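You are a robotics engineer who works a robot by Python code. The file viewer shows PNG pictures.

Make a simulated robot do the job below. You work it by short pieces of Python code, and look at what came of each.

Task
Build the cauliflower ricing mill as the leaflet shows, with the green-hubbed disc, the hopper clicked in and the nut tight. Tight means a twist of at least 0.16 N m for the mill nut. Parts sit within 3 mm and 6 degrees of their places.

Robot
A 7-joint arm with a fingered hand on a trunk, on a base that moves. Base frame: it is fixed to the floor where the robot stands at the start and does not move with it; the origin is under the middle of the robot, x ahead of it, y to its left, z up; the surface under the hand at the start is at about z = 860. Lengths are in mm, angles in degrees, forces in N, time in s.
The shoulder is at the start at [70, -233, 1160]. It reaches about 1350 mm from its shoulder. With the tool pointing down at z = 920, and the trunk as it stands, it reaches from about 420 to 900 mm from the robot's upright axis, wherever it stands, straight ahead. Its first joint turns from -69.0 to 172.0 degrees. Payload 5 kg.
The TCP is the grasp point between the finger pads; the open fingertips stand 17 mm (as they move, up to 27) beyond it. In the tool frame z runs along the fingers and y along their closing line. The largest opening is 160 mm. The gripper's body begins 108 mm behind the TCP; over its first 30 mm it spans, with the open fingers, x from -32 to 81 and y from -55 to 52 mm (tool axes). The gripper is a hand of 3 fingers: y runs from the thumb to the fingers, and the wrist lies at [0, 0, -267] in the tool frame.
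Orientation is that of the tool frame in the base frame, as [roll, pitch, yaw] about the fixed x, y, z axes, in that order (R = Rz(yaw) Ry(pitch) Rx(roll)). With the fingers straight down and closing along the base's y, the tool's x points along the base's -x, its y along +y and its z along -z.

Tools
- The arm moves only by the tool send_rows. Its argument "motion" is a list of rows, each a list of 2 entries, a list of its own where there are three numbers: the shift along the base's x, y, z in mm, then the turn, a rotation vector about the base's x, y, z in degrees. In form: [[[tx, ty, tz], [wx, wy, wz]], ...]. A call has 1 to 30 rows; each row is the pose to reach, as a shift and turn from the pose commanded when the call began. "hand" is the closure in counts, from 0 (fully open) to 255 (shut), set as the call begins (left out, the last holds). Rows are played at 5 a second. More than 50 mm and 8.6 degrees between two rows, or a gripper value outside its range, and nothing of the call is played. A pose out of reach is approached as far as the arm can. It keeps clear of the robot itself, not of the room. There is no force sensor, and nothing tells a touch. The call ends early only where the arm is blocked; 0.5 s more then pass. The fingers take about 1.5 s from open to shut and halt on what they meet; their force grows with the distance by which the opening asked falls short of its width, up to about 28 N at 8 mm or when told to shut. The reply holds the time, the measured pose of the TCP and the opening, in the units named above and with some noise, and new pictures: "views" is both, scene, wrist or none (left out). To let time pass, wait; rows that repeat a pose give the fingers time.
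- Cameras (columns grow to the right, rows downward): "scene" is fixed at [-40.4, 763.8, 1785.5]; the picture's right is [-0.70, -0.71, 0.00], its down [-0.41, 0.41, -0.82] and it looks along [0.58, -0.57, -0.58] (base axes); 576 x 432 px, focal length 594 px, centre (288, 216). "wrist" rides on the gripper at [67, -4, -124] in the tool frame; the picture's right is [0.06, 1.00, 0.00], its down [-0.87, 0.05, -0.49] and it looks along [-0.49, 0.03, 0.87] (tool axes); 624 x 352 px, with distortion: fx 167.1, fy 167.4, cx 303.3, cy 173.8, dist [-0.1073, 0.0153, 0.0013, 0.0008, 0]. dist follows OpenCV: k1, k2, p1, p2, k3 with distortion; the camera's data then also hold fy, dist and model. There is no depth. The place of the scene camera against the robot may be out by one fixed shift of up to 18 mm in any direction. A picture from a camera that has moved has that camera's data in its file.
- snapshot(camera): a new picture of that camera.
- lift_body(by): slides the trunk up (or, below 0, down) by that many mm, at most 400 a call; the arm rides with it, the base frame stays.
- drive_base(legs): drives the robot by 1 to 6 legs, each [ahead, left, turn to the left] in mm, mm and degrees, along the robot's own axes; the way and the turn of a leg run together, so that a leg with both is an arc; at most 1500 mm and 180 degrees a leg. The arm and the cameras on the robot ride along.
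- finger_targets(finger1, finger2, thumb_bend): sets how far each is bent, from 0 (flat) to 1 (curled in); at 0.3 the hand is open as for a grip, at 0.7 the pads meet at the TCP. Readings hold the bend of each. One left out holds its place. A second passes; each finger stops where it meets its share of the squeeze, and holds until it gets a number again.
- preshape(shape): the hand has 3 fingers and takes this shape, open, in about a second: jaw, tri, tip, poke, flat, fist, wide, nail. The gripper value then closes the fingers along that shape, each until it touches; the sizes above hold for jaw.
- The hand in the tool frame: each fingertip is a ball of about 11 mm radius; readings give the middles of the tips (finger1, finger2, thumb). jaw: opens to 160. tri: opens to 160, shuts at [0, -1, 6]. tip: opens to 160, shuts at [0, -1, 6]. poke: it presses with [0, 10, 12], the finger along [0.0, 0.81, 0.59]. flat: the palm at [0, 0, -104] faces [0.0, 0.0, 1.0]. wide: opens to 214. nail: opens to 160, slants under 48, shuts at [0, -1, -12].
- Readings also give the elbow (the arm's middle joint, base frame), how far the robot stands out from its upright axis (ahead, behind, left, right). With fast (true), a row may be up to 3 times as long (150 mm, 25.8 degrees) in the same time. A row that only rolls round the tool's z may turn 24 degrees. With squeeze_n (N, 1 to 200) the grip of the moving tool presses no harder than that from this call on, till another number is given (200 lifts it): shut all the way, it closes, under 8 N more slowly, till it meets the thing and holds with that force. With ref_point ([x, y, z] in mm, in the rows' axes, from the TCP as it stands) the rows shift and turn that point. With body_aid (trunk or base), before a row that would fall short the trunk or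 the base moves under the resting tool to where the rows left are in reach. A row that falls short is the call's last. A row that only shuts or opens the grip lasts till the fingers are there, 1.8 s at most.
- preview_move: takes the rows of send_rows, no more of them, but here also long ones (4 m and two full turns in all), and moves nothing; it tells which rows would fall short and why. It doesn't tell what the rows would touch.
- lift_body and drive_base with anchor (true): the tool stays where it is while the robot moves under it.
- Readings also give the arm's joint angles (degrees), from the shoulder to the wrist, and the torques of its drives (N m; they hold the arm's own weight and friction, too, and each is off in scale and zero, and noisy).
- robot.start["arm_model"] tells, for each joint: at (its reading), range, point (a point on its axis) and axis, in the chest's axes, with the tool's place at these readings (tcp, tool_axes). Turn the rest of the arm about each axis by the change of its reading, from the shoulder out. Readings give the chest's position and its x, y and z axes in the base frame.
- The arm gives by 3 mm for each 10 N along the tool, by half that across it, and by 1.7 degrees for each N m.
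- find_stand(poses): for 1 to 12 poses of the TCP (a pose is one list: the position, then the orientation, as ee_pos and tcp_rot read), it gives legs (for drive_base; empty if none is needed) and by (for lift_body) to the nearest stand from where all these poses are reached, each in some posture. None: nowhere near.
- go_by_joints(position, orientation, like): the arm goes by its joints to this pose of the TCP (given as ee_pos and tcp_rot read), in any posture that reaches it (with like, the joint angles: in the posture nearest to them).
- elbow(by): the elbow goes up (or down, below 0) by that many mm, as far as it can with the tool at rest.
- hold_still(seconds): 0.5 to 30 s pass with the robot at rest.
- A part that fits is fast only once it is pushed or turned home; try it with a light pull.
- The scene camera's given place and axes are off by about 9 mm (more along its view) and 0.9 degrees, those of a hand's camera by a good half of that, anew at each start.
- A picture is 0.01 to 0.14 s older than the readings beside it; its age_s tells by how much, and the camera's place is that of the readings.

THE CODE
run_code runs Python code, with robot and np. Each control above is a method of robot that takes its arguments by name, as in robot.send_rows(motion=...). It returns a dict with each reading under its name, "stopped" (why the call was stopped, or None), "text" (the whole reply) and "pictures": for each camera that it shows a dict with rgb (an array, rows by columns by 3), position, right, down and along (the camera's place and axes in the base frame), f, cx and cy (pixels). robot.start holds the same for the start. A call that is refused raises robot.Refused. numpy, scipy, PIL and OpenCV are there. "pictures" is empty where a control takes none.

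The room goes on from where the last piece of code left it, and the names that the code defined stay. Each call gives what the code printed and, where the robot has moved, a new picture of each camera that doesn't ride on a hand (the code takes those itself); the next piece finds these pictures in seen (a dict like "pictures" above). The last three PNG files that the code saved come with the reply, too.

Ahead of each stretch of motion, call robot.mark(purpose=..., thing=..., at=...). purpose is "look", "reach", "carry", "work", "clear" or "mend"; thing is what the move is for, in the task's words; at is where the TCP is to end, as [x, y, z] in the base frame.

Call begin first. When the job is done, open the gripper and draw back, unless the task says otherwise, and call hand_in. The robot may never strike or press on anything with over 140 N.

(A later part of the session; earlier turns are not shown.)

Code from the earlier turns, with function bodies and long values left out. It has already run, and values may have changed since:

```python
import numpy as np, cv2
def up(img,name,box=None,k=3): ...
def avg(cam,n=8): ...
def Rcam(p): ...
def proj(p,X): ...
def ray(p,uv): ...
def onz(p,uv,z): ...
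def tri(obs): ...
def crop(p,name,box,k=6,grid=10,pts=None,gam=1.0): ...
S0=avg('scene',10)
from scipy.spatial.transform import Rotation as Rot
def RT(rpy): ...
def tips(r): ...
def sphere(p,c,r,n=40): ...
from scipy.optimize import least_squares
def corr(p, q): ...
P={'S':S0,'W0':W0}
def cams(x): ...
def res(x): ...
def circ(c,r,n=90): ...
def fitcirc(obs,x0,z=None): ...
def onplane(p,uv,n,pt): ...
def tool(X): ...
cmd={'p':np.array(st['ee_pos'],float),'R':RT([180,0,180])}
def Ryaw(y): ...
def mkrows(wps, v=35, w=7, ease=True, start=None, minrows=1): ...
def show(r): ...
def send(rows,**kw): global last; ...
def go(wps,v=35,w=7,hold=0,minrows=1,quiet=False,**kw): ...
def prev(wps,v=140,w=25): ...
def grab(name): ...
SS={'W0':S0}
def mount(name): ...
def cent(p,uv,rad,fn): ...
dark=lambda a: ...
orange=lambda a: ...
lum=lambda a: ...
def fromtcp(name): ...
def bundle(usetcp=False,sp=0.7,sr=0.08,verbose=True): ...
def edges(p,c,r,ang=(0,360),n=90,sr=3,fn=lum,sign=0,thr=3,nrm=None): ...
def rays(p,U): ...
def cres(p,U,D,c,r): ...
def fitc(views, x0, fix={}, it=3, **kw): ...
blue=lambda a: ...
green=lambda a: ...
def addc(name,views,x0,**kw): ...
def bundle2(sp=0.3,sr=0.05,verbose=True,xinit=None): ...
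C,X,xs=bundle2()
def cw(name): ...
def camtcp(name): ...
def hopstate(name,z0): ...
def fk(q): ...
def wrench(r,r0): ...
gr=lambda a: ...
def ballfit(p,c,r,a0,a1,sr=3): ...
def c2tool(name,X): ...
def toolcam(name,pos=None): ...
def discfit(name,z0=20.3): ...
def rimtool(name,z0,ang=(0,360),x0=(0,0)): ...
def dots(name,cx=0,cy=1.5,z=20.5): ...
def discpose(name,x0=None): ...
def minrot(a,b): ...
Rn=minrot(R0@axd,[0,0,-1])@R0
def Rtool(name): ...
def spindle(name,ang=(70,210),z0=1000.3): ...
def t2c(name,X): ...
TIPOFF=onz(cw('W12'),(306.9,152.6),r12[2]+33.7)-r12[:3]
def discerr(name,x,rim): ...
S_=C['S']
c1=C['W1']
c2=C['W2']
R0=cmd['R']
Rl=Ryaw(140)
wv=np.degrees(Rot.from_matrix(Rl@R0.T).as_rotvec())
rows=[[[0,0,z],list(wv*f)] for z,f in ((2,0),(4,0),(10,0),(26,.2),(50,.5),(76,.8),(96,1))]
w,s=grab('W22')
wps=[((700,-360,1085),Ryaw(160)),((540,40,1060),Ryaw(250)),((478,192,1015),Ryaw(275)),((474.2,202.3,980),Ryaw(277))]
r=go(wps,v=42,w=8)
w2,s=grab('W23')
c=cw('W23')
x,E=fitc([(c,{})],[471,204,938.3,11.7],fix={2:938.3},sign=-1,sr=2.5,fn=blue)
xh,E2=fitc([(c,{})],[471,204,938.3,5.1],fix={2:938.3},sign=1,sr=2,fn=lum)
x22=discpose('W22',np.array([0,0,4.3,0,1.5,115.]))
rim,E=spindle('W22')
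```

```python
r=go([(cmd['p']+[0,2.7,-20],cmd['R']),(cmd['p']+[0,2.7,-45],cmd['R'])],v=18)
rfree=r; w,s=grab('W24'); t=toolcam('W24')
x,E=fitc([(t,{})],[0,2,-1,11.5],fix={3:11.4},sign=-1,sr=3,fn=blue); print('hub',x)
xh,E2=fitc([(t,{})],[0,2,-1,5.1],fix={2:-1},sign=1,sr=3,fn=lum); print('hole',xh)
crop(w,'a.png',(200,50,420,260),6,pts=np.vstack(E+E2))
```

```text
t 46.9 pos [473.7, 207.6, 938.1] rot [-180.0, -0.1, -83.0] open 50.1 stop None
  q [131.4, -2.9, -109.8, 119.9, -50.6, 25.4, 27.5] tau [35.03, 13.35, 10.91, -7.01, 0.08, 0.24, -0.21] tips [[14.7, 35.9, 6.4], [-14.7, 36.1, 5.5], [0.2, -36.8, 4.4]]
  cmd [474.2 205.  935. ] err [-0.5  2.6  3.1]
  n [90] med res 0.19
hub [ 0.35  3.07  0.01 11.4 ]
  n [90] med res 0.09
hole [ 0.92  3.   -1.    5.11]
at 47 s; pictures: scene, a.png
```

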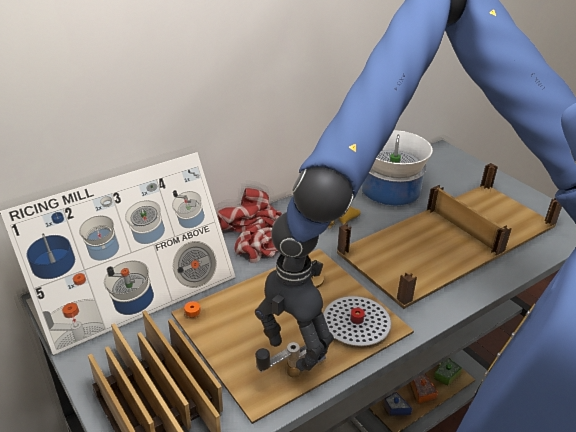

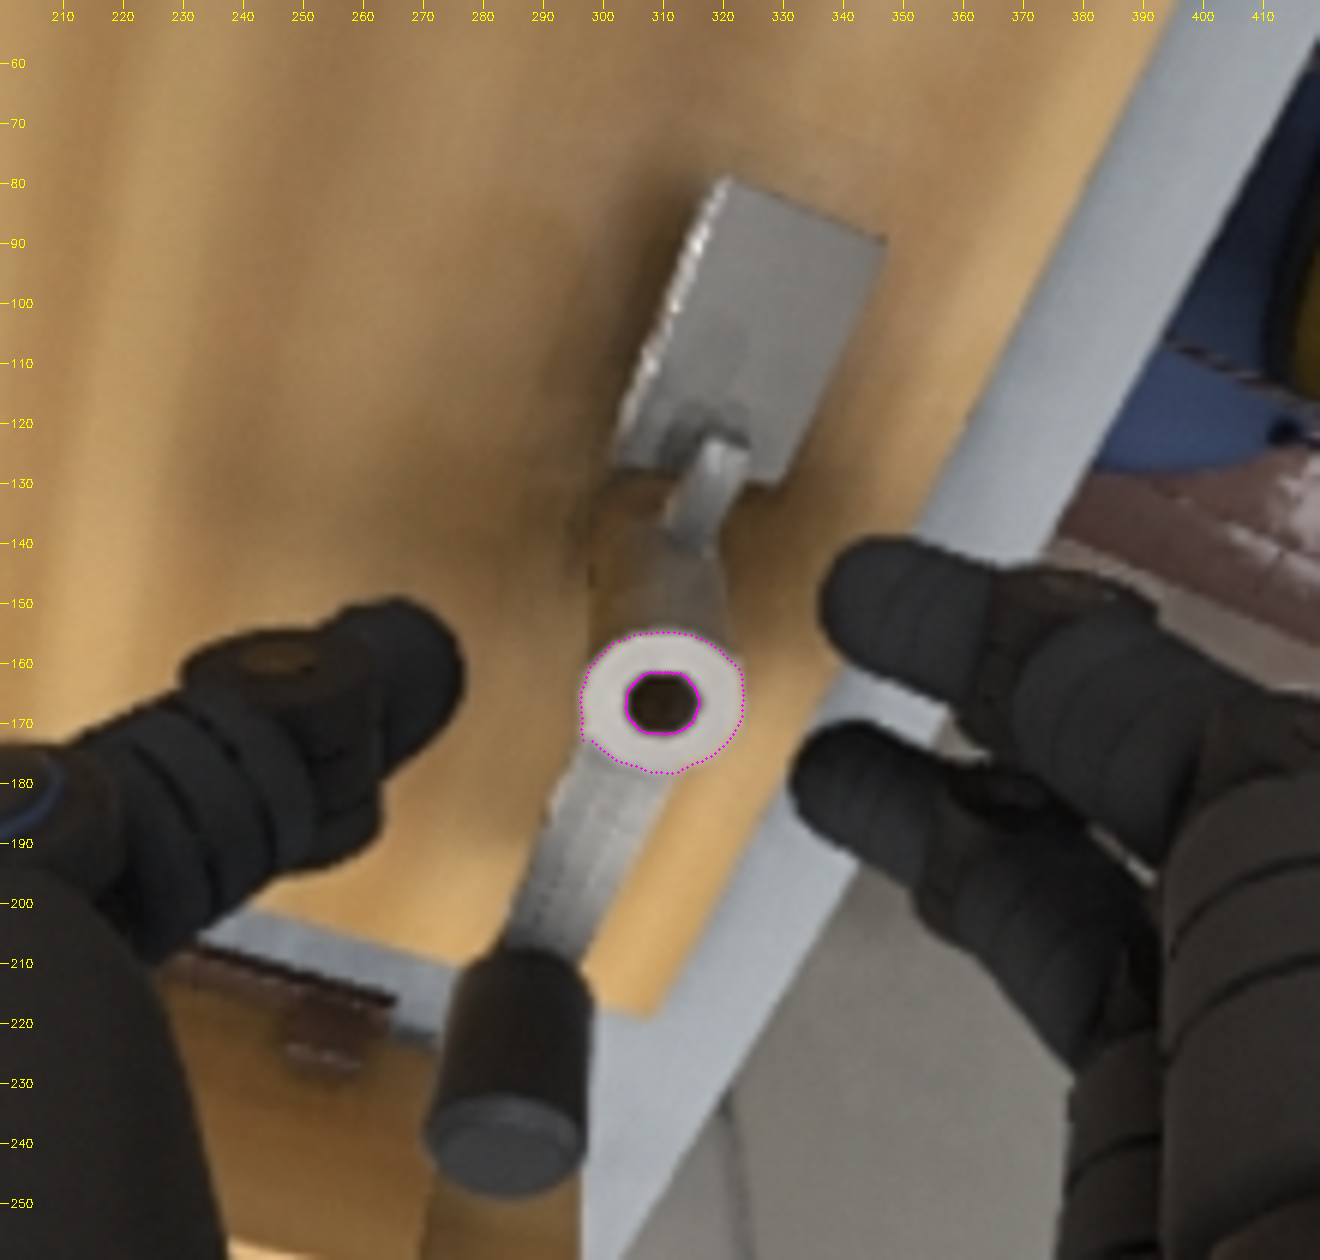

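```python
r=send([[[0,0,-0.5],[0,0,0]]]*7,hand=255); show(r); print(wrench(r,rfree))
w,s=grab('W25')
crop(w,'a.png',(200,50,420,260),6)
crop(s,'b.png',(235,260,345,390),8)
```

```text
t 49.6 pos [473.6, 207.3, 937.6] rot [-179.9, -0.1, -83.0] open 12.9 stop None
  q [131.4, -3.0, -109.7, 120.0, -50.6, 25.2, 27.6] tau [33.96, 11.67, 13.09, -7.42, 0.84, 0.57, -0.19] tips [[15.3, 17.8, 4.4], [-15.4, 14.6, 5.6], [0.2, -15.1, 4.3]]
[-1.83  3.89  0.82 -0.86  0.03 -0.03]
at 50 s; pictures: scene, a.png, b.png
```

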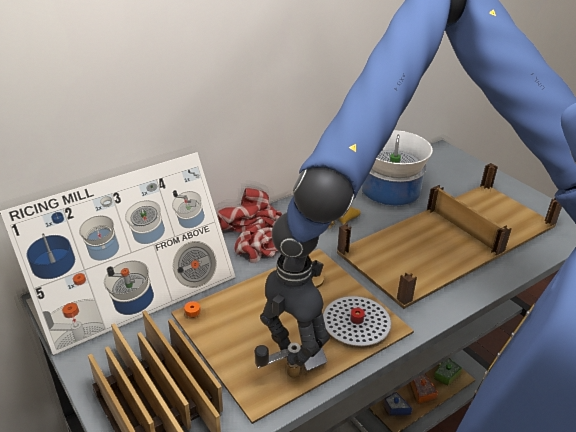

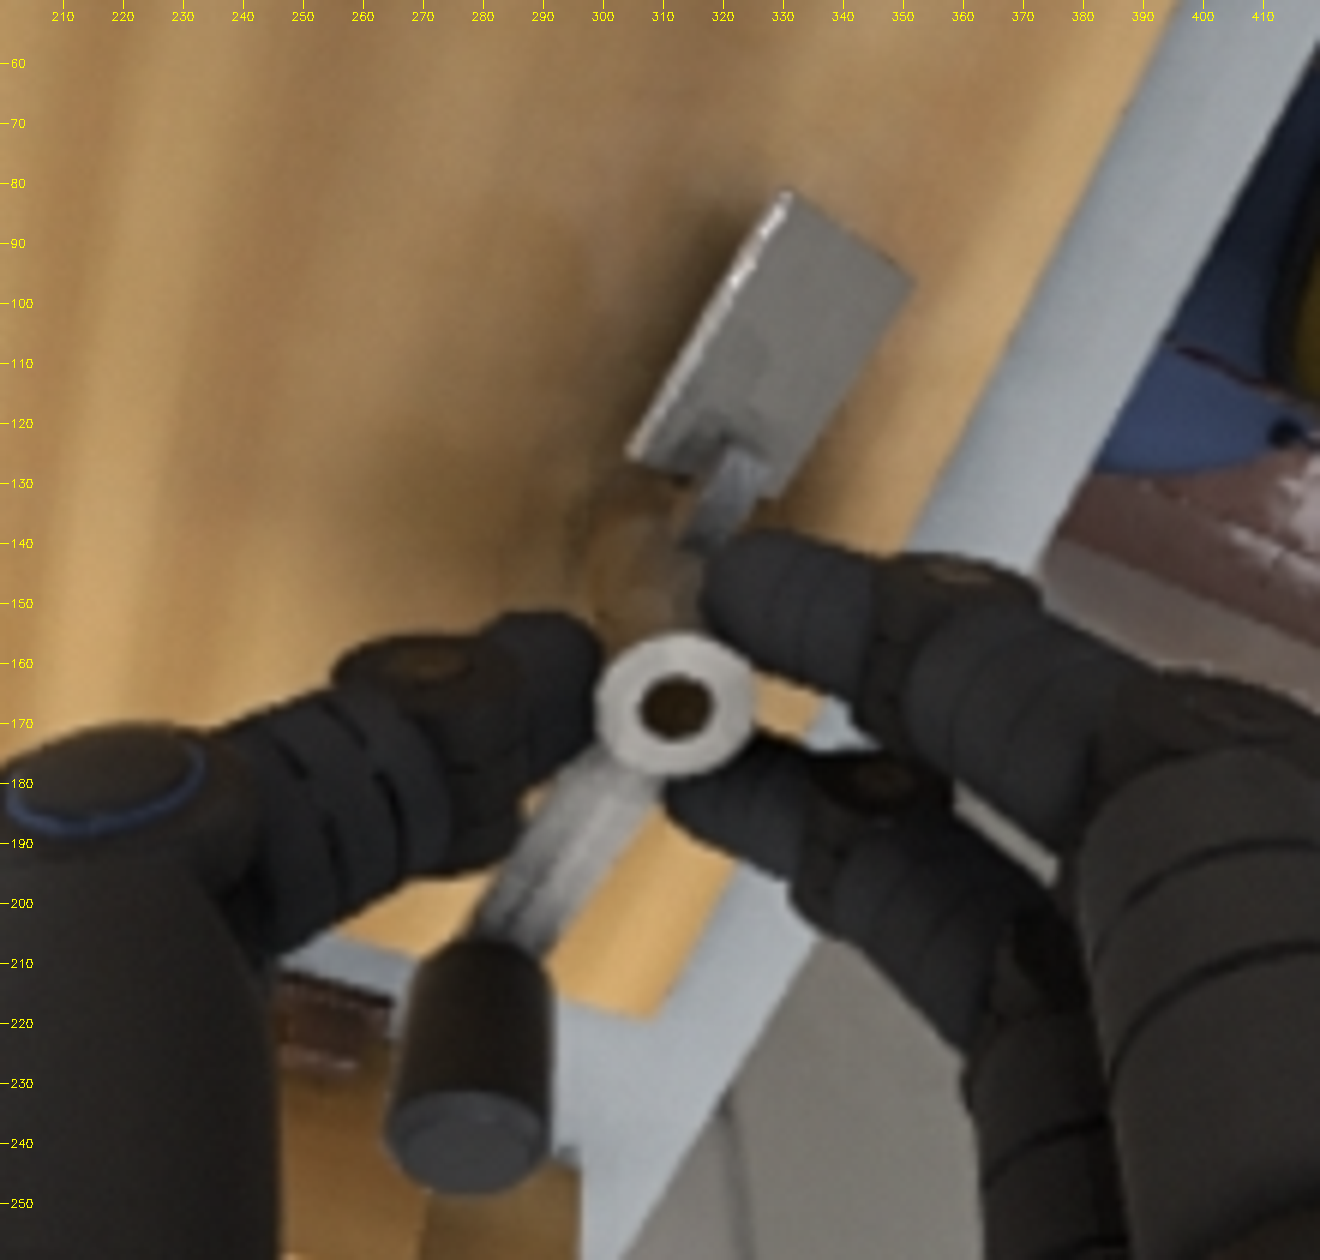

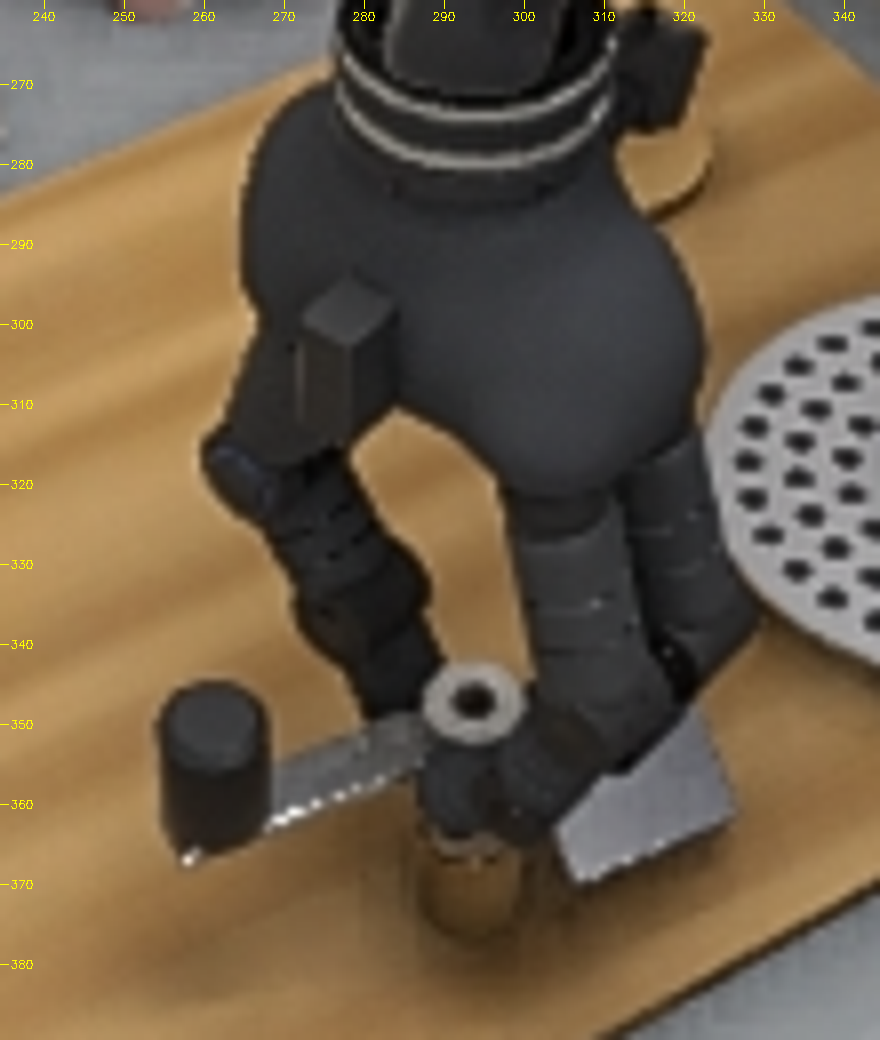

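```python
robot.mark(purpose='carry',thing='crank',at=[747,-475,1015])
r=send([[[1.8,0.2,z],[0,0,0]] for z in (1,5,13,24,37,50,58)]); show(r); print(wrench(r,rfree))
w,s=grab('W26')
crop(w,'a.png',(250,70,370,260),7)
crop(P['W24'],'b.png',(250,70,370,260),7)
crop(s,'c.png',(235,240,345,390),8)
```

```text
t 51.5 pos [476.0, 206.5, 993.9] rot [-180.0, -0.1, -83.0] open 12.9 stop None
  q [135.3, -0.9, -107.3, 118.9, -51.6, 31.0, 26.5] tau [33.36, 13.18, 11.09, -9.44, -0.03, 0.35, -0.24] tips [[15.3, 17.8, 4.4], [-15.4, 14.6, 5.6], [0.2, -14.2, 4.0]]
[ 3.99  3.82  0.94 -1.25  1.03  0.01]
at 51 s; pictures: scene, a.png, b.png, c.png
```

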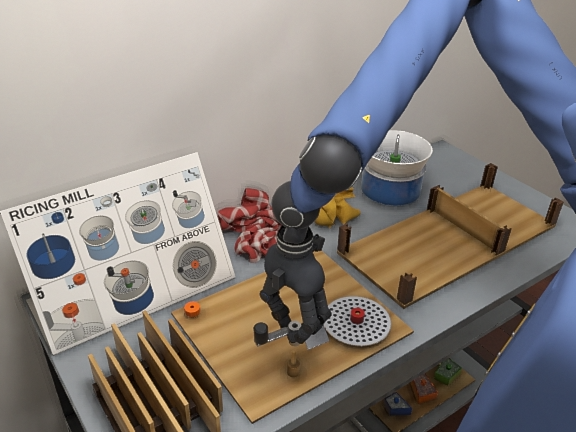

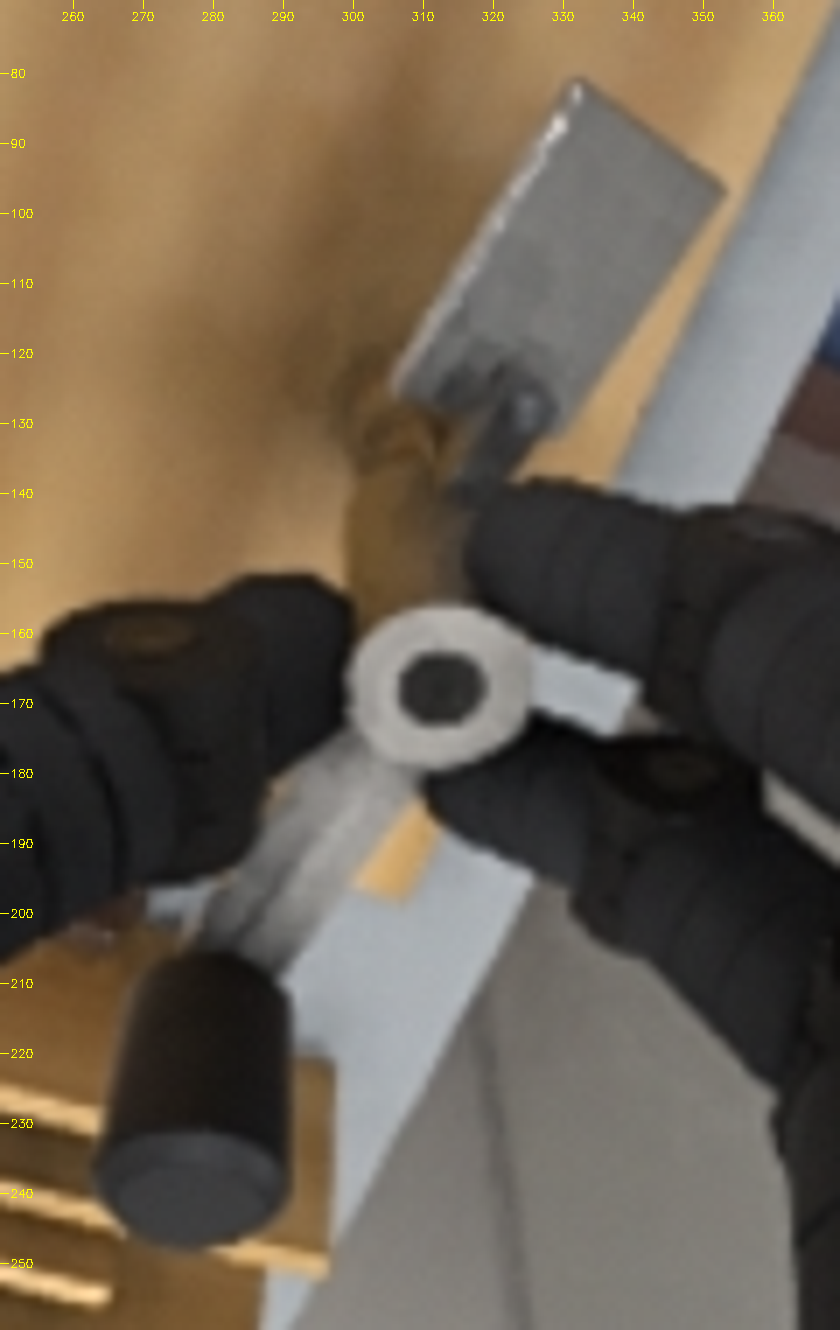

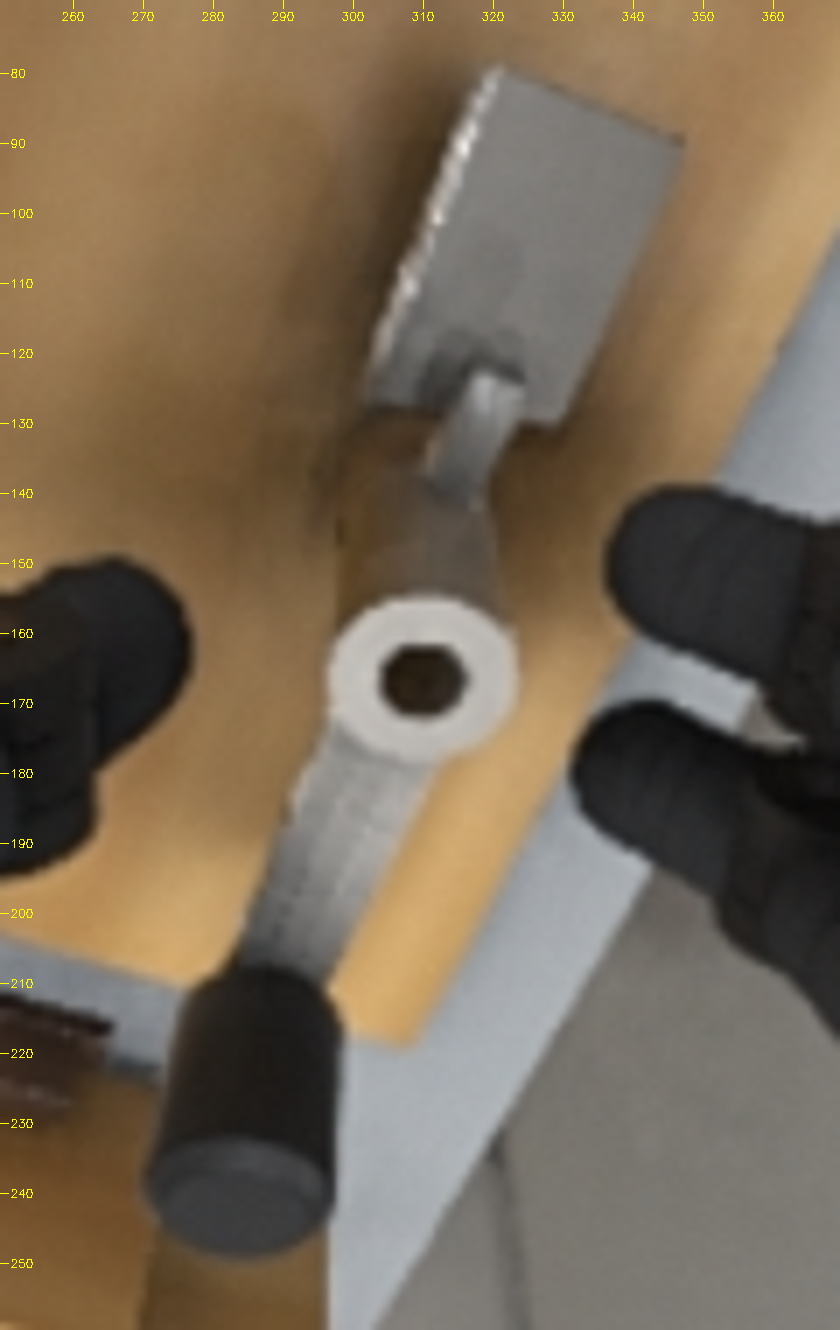

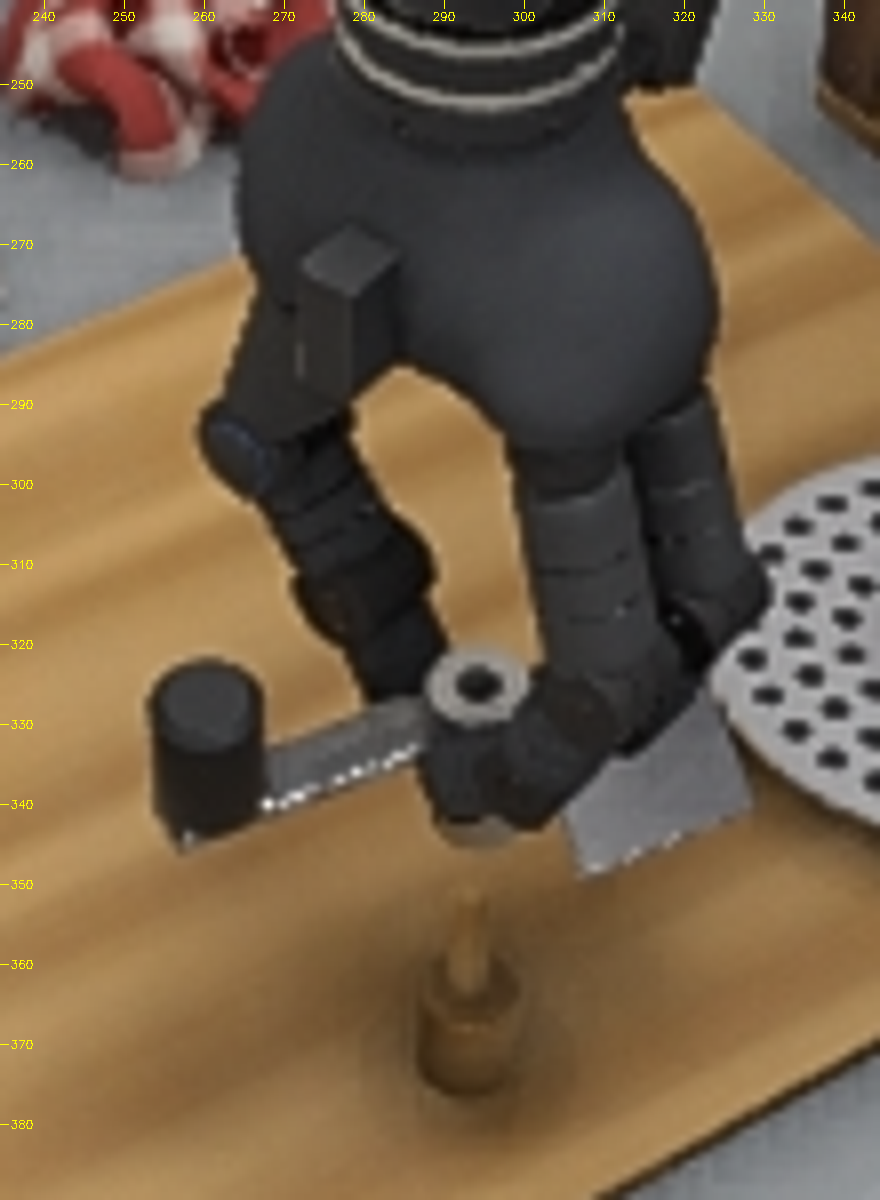

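```python
t24=toolcam('W24')
pix24={'bl1':(320.7,78.7),'bl2':(347.6,89.8),'ih':(301.8,126.8),'il':(329.5,130.2),'hub':(310,166.7),'knob':(284,242)}
pixS={'hub':(292.6,346.5),'knob':(262.4,352.6),'bl2':(325.5,357.5),'il':(307,368.5),'bl1':(315,338.7)}
pix1={'hub':(239.6,40.3),'bl1':(214,86),'bl2':(207.8,66),'ih':(242,68)}
pix2={'bl1':(165,90.3),'bl2':(160,58.5),'ih':(206,60)}
c24=cw('W24'); sh=np.array([470.9,203.9,938.4])-onz(c24,pix24['hub'],938.4); print('view shift',sh)
c24=dict(c24); c24['position']=c24['position']+sh
MB={}
for k in pix24:
    ob=[(c24,pix24[k])]+[(C[v],d[k]) for v,d in (('S',pixS),('W1',pix1),('W2',pix2)) if k in d]
    MB[k],e=tri(ob); print(k,MB[k],e)
Rt24=Rcam(c24).T@Rcam(t24)
MT={k:(v-MB['hub'])@Rt24 for k,v in MB.items()}   # model about the hub top, tool axes at W24
AX0=np.array([0,0,-1.])@Rt24; print('axis',AX0, 'hub in tool',(MB['hub']-c24['position'])@Rt24+t24['position'])
def crankpose(name,pw,ps=None):
    t=toolcam(name); c=cw(name); Rt=Rcam(c).T@Rcam(t); sc=C['S']
    def f(x):
        Rr=Rot.from_rotvec(np.radians(x[:3])).as_matrix(); r=[]
        for k,uv in pw.items(): r.append((proj(t,Rr@MT[k]+x[3:6])[0]-uv)/(0.25 if k=='hub' else .45))
        if ps:
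            for k,uv in ps.items(): r.append((proj(sc,t2c(name,Rr@MT[k]+x[3:6])+x[6:9])[0]-uv)/.35)
        r.append(x[6:9]/2); return np.concatenate(r)
    o=least_squares(f,[0,0,10,0,5,0,0,0,0]); x=o.x; sd=np.sqrt(np.diag(np.linalg.inv(o.jac.T@o.jac)))
    ax=Rot.from_rotvec(np.radians(x[:3])).as_matrix()@AX0
    print(name,'pose',x,'sd',sd[:6],'res',np.round(o.fun,1)); print('  axis',np.round(ax,4),'bottom',x[3:6]+43*ax); return x,ax
pw26={'bl1':(331.9,80.3),'bl2':(353.6,96.8),'ih':(305,125.3),'il':(329.7,132.2),'hub':(312.6,167.9),'knob':(276.7,241)}
crankpose('W26',pw26)
xc,axc=crankpose('W26',pw26,{'hub':(294.2,325),'knob':(260.4,327.3),'bl2':(328.8,340.3),'il':(307.5,349.3)})
```

```text
view shift [0.01 2.68 0.  ]
bl1 [474.62 135.65 905.61] [array([-0.8,  0.4]), array([0.3, 0. ]), array([-0., -0.]), array([-0.2, -0. ])]
bl2 [442.36 138.87 880.19] [array([-0.2,  0.2]), array([0.1, 0. ]), array([-0. , -0.3]), array([0. , 0.6])]
ih [482.6  179.95 902.14] [array([-0.3, -0.3]), array([ 0. , -0.1]), array([-0.1, -0.3])]
il [449.84 183.65 878.28] [array([-0.,  0.]), array([0., 0.])]
hub [470.97 203.88 938.66] [array([-0.1,  0.1]), array([0., 0.]), array([-0. ,  0.1])]
knob [482.42 270.1  964.68] [array([ 0.1, -0.1]), array([-0.1, -0. ])]
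axis [-0.  0.  1.] hub in tool [ 0.68  3.06 -0.53]
W26 pose [ 3.93  0.95  9.16  0.83  5.02 -2.36  0.    0.    0.  ] sd [0.46 0.4  0.33 0.31 0.17 0.48] res [ 1.   1.5 -0.4 -2.   1.   0.1 -0.3  0.7 -0.9 -0.6  0.3  0.7  0.   0.   0. ]
  axis [ 0.02 -0.07  1.  ] bottom [ 1.66  2.13 40.54]
W26 pose [ 3.82  1.38  9.    0.5   5.   -2.05 -0.37  1.8  -1.31] sd [0.43 0.3  0.31 0.26 0.17 0.45] res [ 0.8  1.6 -0.2 -2.5  1.   0.3 -0.1  0.2 -1.2  0.1  0.8 -0.  -0.1  0.1  0.3 -0.9 -0.1  1.1  0.  -0.6 -0.2  0.9 -0.7]
  axis [ 0.03 -0.06  1.  ] bottom [ 1.65  2.22 40.84]
at 51 s; pictures: none, as the robot has not moved
```

```python
def cyl(p,top,ax,r,Ln,n=24):
    ax=np.array(ax)/np.linalg.norm(ax); d=np.array(top)-p['position']; a=np.cross(ax,d); a/=np.linalg.norm(a); b=np.cross(ax,a)
    tt=np.linspace(0,2*np.pi,n,endpoint=False); ring=r*(np.outer(np.cos(tt),a)+np.outer(np.sin(tt),b))
    side=np.vstack([np.array(top)+sg*r*a+np.outer(np.linspace(0,Ln,8),ax) for sg in (1,-1)])
    return proj(p,np.vstack([top+ring,top+Ln*ax+ring,side]))
def enh(p,box):
    a=p['rgb'].astype(float); x0,y0,x1,y1=box; b=a[y0:y1,x0:x1]; lo=np.percentile(b,3,axis=(0,1)); hi=np.percentile(b,90,axis=(0,1))
    return (255*np.clip((a-lo)/(hi-lo),0,1)**0.8).astype(np.uint8)
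box=(285,115,335,185)
t=toolcam('W26')
crop(enh(t,box),'a.png',box,16,pts=cyl(t,xc[3:6],axc,11.4,43))
crop(enh(t24,box),'b.png',box,16,pts=cyl(t24,np.array([.68,3.06,-.53]),AX0,11.4,43))
sc=C['S']; top=t2c('W26',xc[3:6])+xc[6:9]; axw=t2c('W26',xc[3:6]+axc)+xc[6:9]-top
crop(SS['W26'],'c.png',(275,310,335,380),16,pts=np.vstack([cyl(sc,top,axw,11.4,43),cyl(sc,np.array([471,203.9,895.5]),[0,0,-1],11.4,31)]))
```

```text
at 51 s; pictures: a.png, b.png, c.png
```

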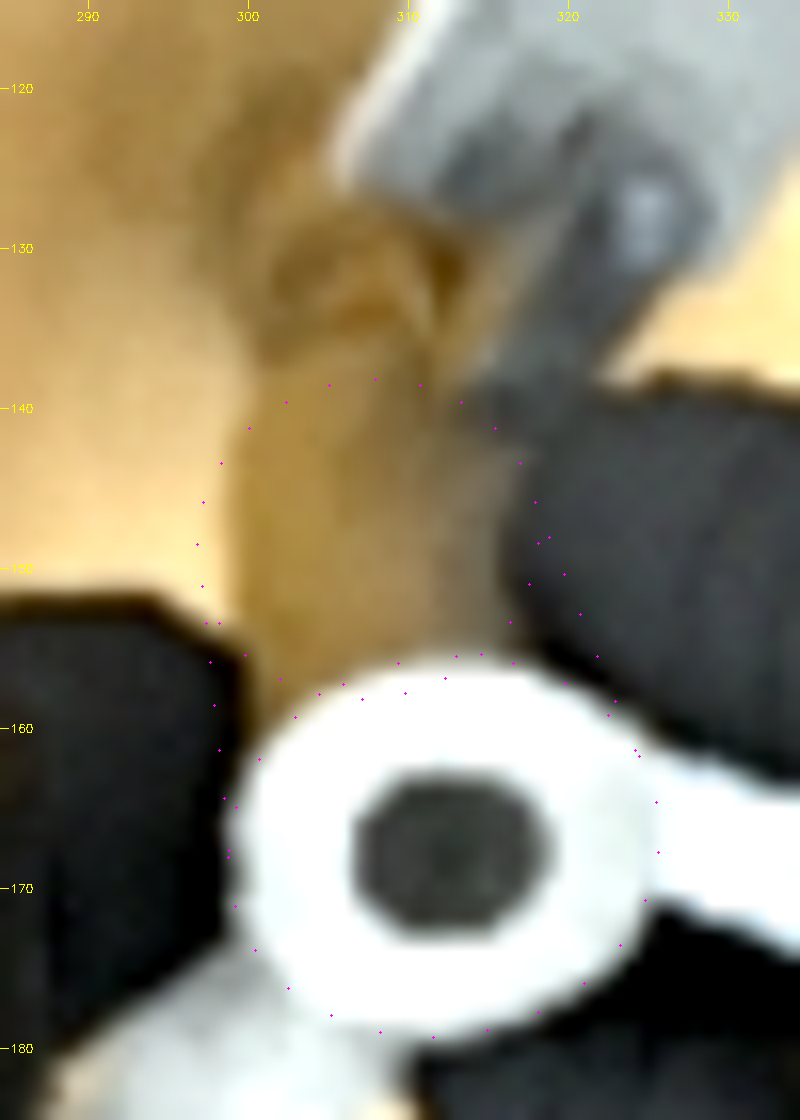

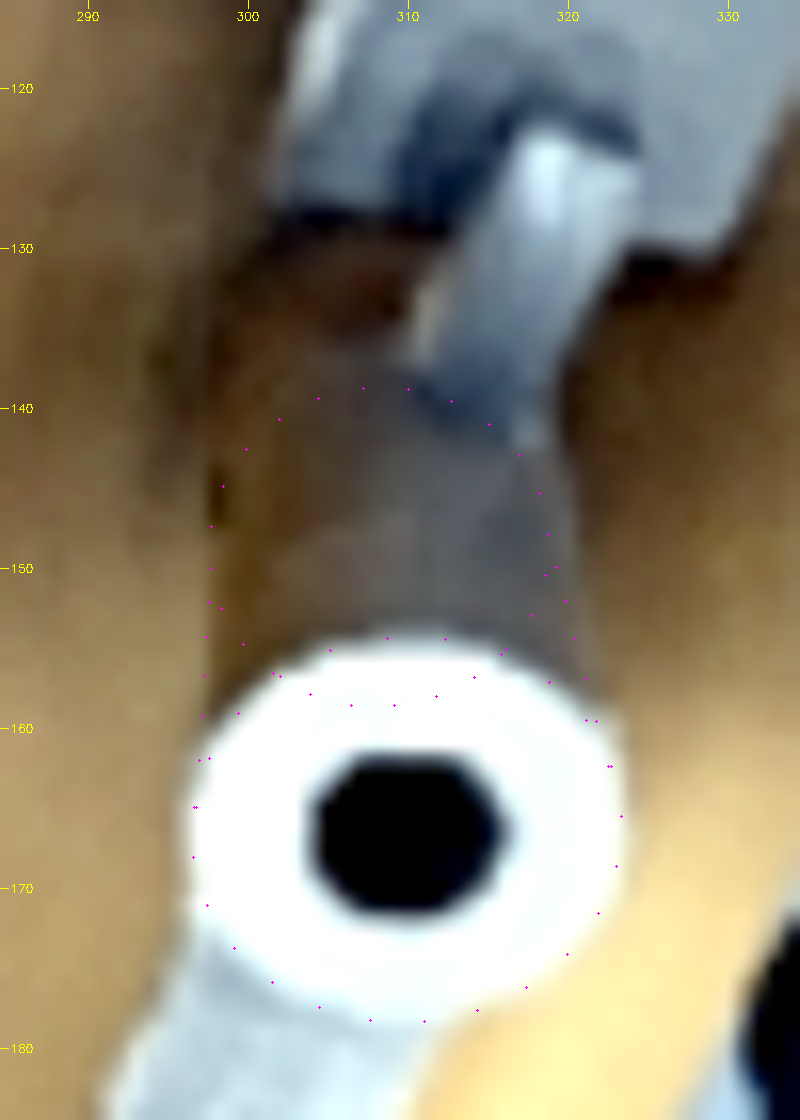

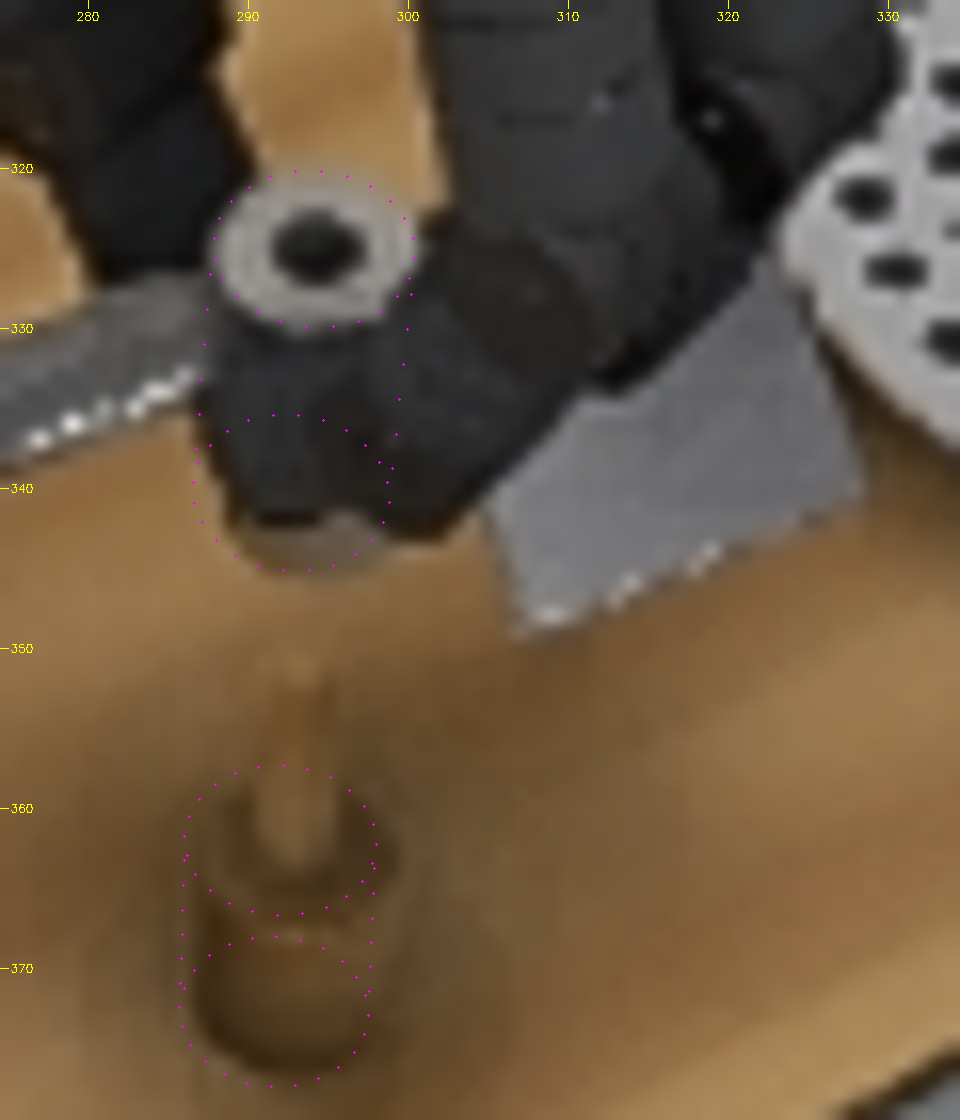

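```python
t=toolcam('W26'); sc=C['S']
ht,E=fitc([(t,{})],[0.5,5,-2,5.1],fix={2:-1.8},sign=1,sr=3,fn=lum); print('top',ht)
topT=ht[:3]; dS=np.array([294.2,325.0])-proj(sc,t2c('W26',topT))[0]
def f(B): return np.r_[(proj(t,B)[0]-[309.3,145.8])/.5,(proj(sc,t2c('W26',B))[0]+dS-[294.2,340.5])/.4]
o=least_squares(f,[3,4,41]); B=o.x; print(B,o.fun,np.linalg.norm(B-topT),np.round((B-topT)/np.linalg.norm(B-topT),3))
# blade edges as a check: they should be square to the axis
Rr=Rot.from_rotvec(np.radians(xc[:3])).as_matrix(); ax=(B-topT)/np.linalg.norm(B-topT)
for a,b in (('bl1','ih'),('bl2','il')):
    d=Rr@(MT[a]-MT[b]); print(np.degrees(np.arcsin(d@ax/np.linalg.norm(d))))
for k in MT:
    v=Rr@MT[k]; print(k,'along',v@ax,'radial',v-(v@ax)*ax)
crop(enh(t,box),'a.png',box,16,pts=cyl(t,topT,ax,11.4,np.linalg.norm(B-topT)))
```

```text
n [90] med res 0.1
top [ 0.3   5.25 -1.8   5.18]
[ 4.05  4.   42.89] [-0.02  0.01  0.03  0.01] 44.863926490100994 [ 0.08 -0.03  1.  ]
-0.5407452953236539
1.454768713808485
bl1 along 37.34030025684152 radial [64.32 14.32 -5.  ]
bl2 along 63.11937836172111 radial [50.84 43.43 -3.05]
ih along 37.766341087672245 radial [24.02 -5.82 -2.18]
il along 61.96592147830233 radial [10.03 23.7  -0.18]
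hub along 0.0 radial [0. 0. 0.]
knob along -30.47807689542873 radial [-58.6  -28.51   4.12]
at 51 s; pictures: a.png
```

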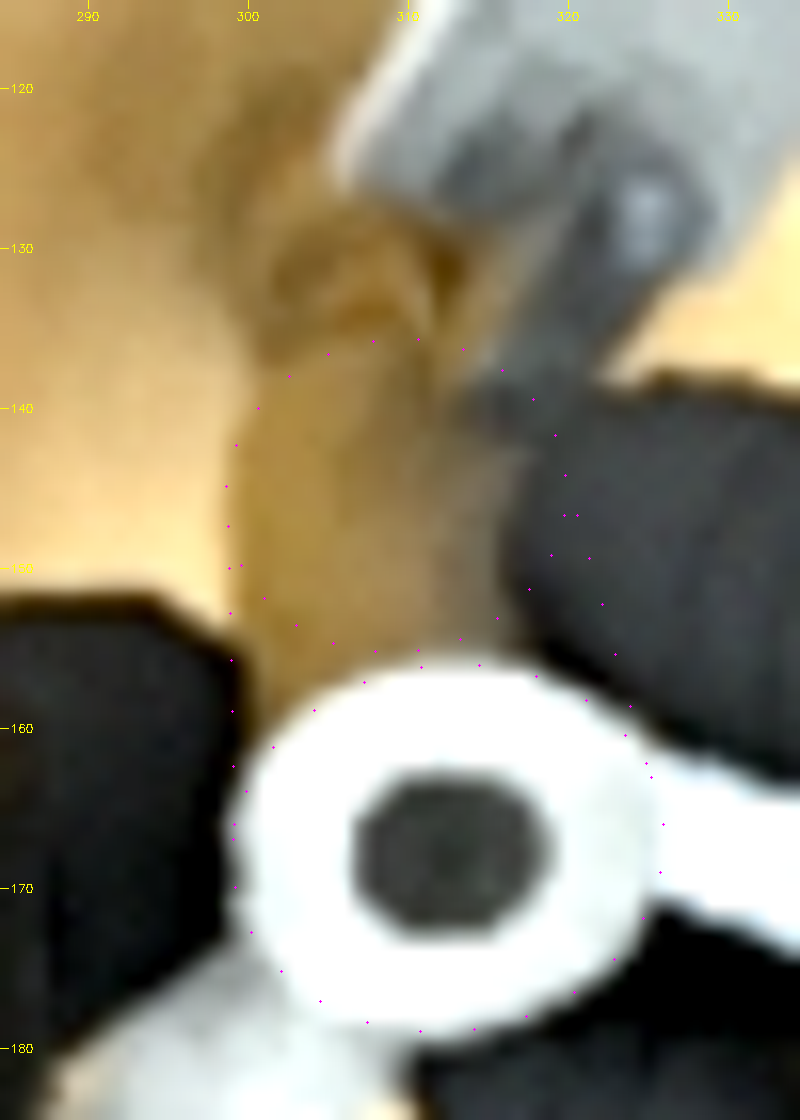

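```python
AXC=np.array([0.080,-0.028,1]); AXC/=np.linalg.norm(AXC); BC=np.array([3.9,4.0,42.9])
TIPC=np.array([746.11,-475.78,1030.92])+Rn@np.array([0.2,1.63,23.44])-np.array([0.32,0.61,-23.81]); print('tip in cmd frame',TIPC)
R0=Ryaw(277); Rc=minrot(R0@AXC,[0,0,-1])@R0
ph=TIPC+[0,0,12]-Rc@BC; print(ph,Rot.from_matrix(Rc).as_euler('xyz',degrees=True))
wps=[((490,160,1050),R0),((600,-130,1112),Rc),(ph+[-25,65,36],Rc),(ph+[0,0,24],Rc),(ph,Rc)]
prev(wps)
rows=mkrows(wps,v=42); rows.append(rows[-1]); rows[-2]=[list(np.array(rows[-1][0])+[0,0,5]),rows[-1][1]]
print((np.array([a for a,b in rows])+cmd['p'])[-7:])
r=send(rows); show(r); rfree=r
w,s=grab('W27')
crop(w,'a.png',(200,30,420,260),6)
crop(s,'b.png',(345,50,465,215),7)
```

```text
tip in cmd frame [ 746.64 -473.96 1031.37]
[ 751.75 -472.86 1086.32] [178.4    4.57 -83.06]
every row is in reach
fingertips at the last pose, as now bent (base frame): [[734.0, -488.0, 1083.0], [735.0, -458.0, 1085.0], [764.0, -469.0, 1084.0]]
[[ 689.47 -323.62 1121.18]
 [ 706.89 -361.67 1121.97]
 [ 723.52 -400.07 1122.31]
 [ 738.93 -438.91 1120.46]
 [ 751.75 -472.86 1107.28]
 [ 751.75 -472.86 1091.32]
 [ 751.75 -472.86 1086.32]]
t 56.5 pos [751.5, -472.3, 1086.6] rot [178.5, 4.7, -83.0] open 12.9 stop None
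  q [145.7, 43.6, -145.9, 93.4, -75.8, 40.6, -61.6] tau [37.48, -22.15, 14.38, -9.19, 0.01, 0.45, -0.23] tips [[15.3, 17.8, 4.4], [-15.4, 14.6, 5.6], [0.2, -14.2, 4.0]]
at 57 s; pictures: scene, a.png, b.png
```

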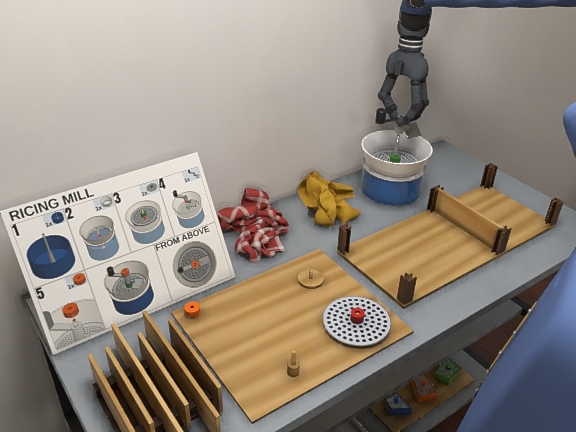

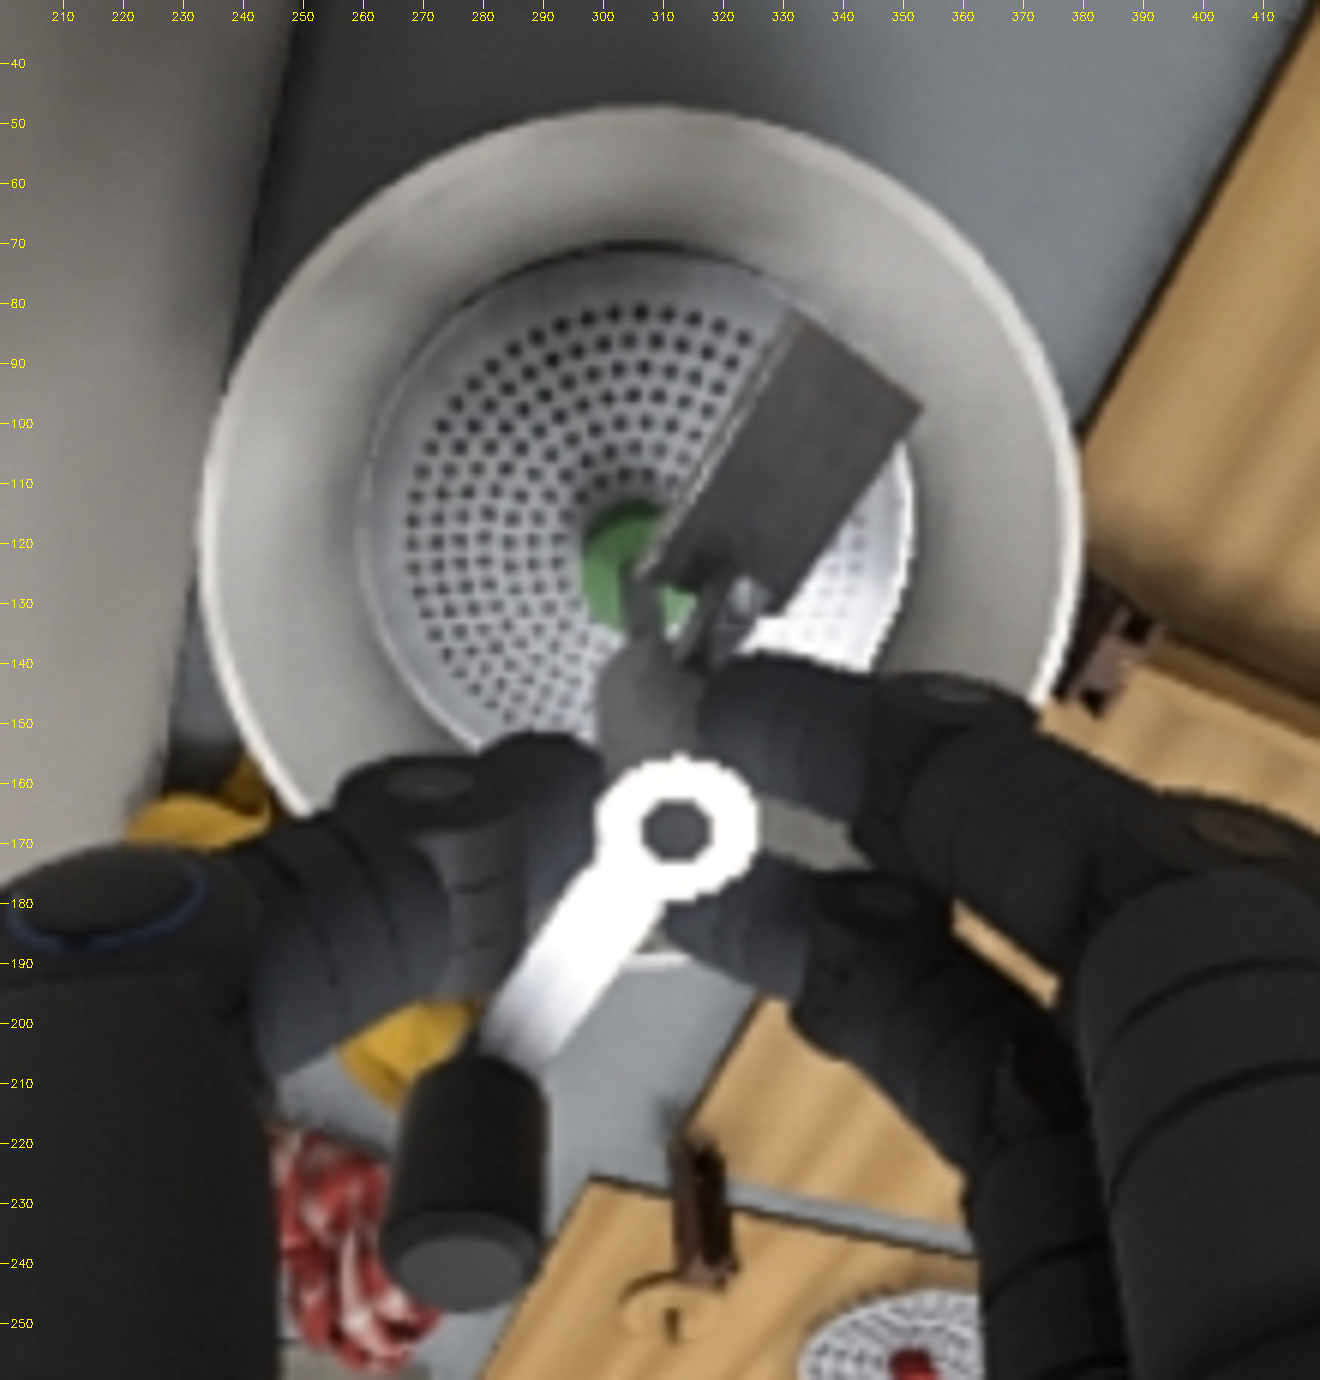

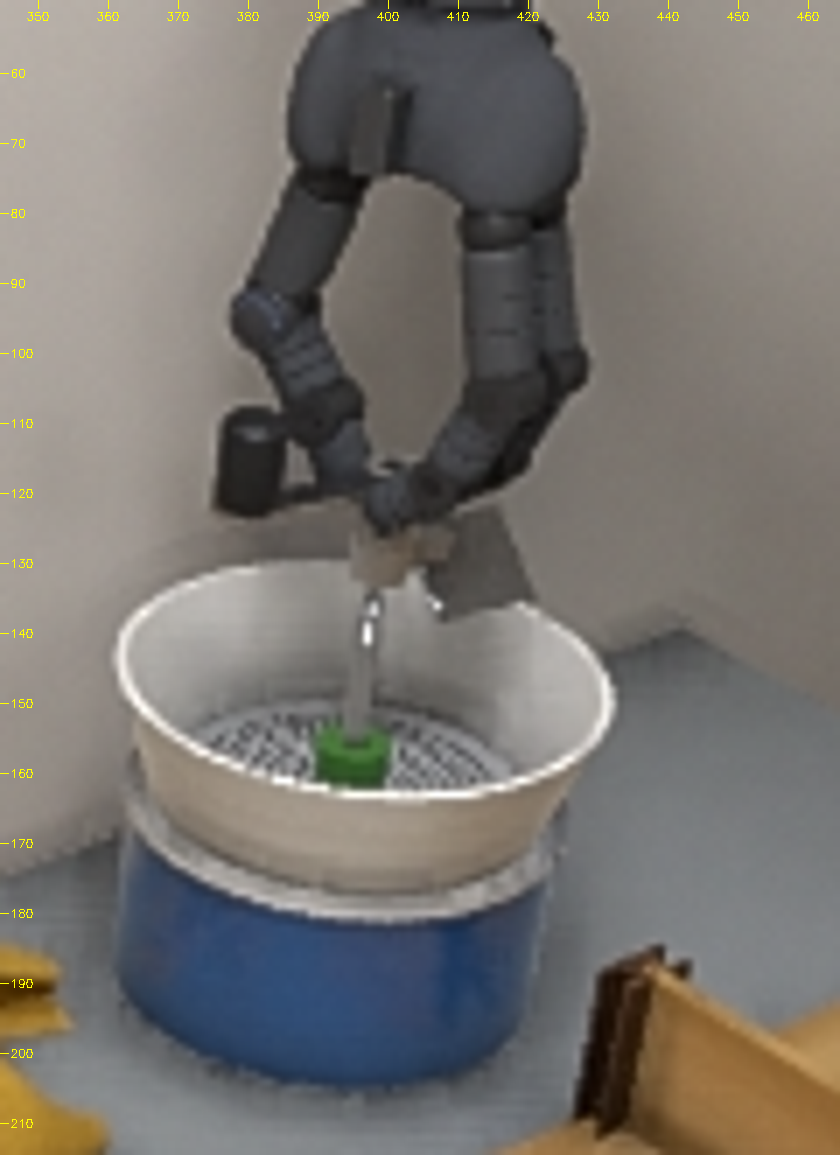

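```python
def crankerr(name,ang=(190,365)):
    rim,E=spindle(name,ang); tip=rim[:3]+TIPOFF*[0.5,1,1]
    b=t2c(name,BC); tp=t2c(name,BC-44.9*AXC); print(name,'bottom-tip',b-tip,'top-tip',tp-tip,'rim',rim); return b-tip,tip,E
e,tip,E=crankerr('W27'); c=cw('W27'); t=toolcam('W27')
box=(285,105,335,185)
crop(enh(t,box),'a.png',box,14,pts=np.vstack([cyl(t,BC-44.9*AXC,AXC,11.4,44.9),cyl(c,tip-[0,0,18],[0,0,-1],4.9,44),proj(c,circ(tip-[0,0,62.5],14.3,40))]))
crop(t,'b.png',(220,35,400,200),6,pts=np.vstack(E))
crop(SS['W27'],'c.png',(380,105,425,165),18)
```

```text
n [90] med res 0.1
W27 bottom-tip [ 0.41 -2.65 11.08] top-tip [ 0.33 -2.73 55.98] rim [ 746.93 -473.51  999.84   96.1 ]
at 57 s; pictures: a.png, b.png, c.png
```

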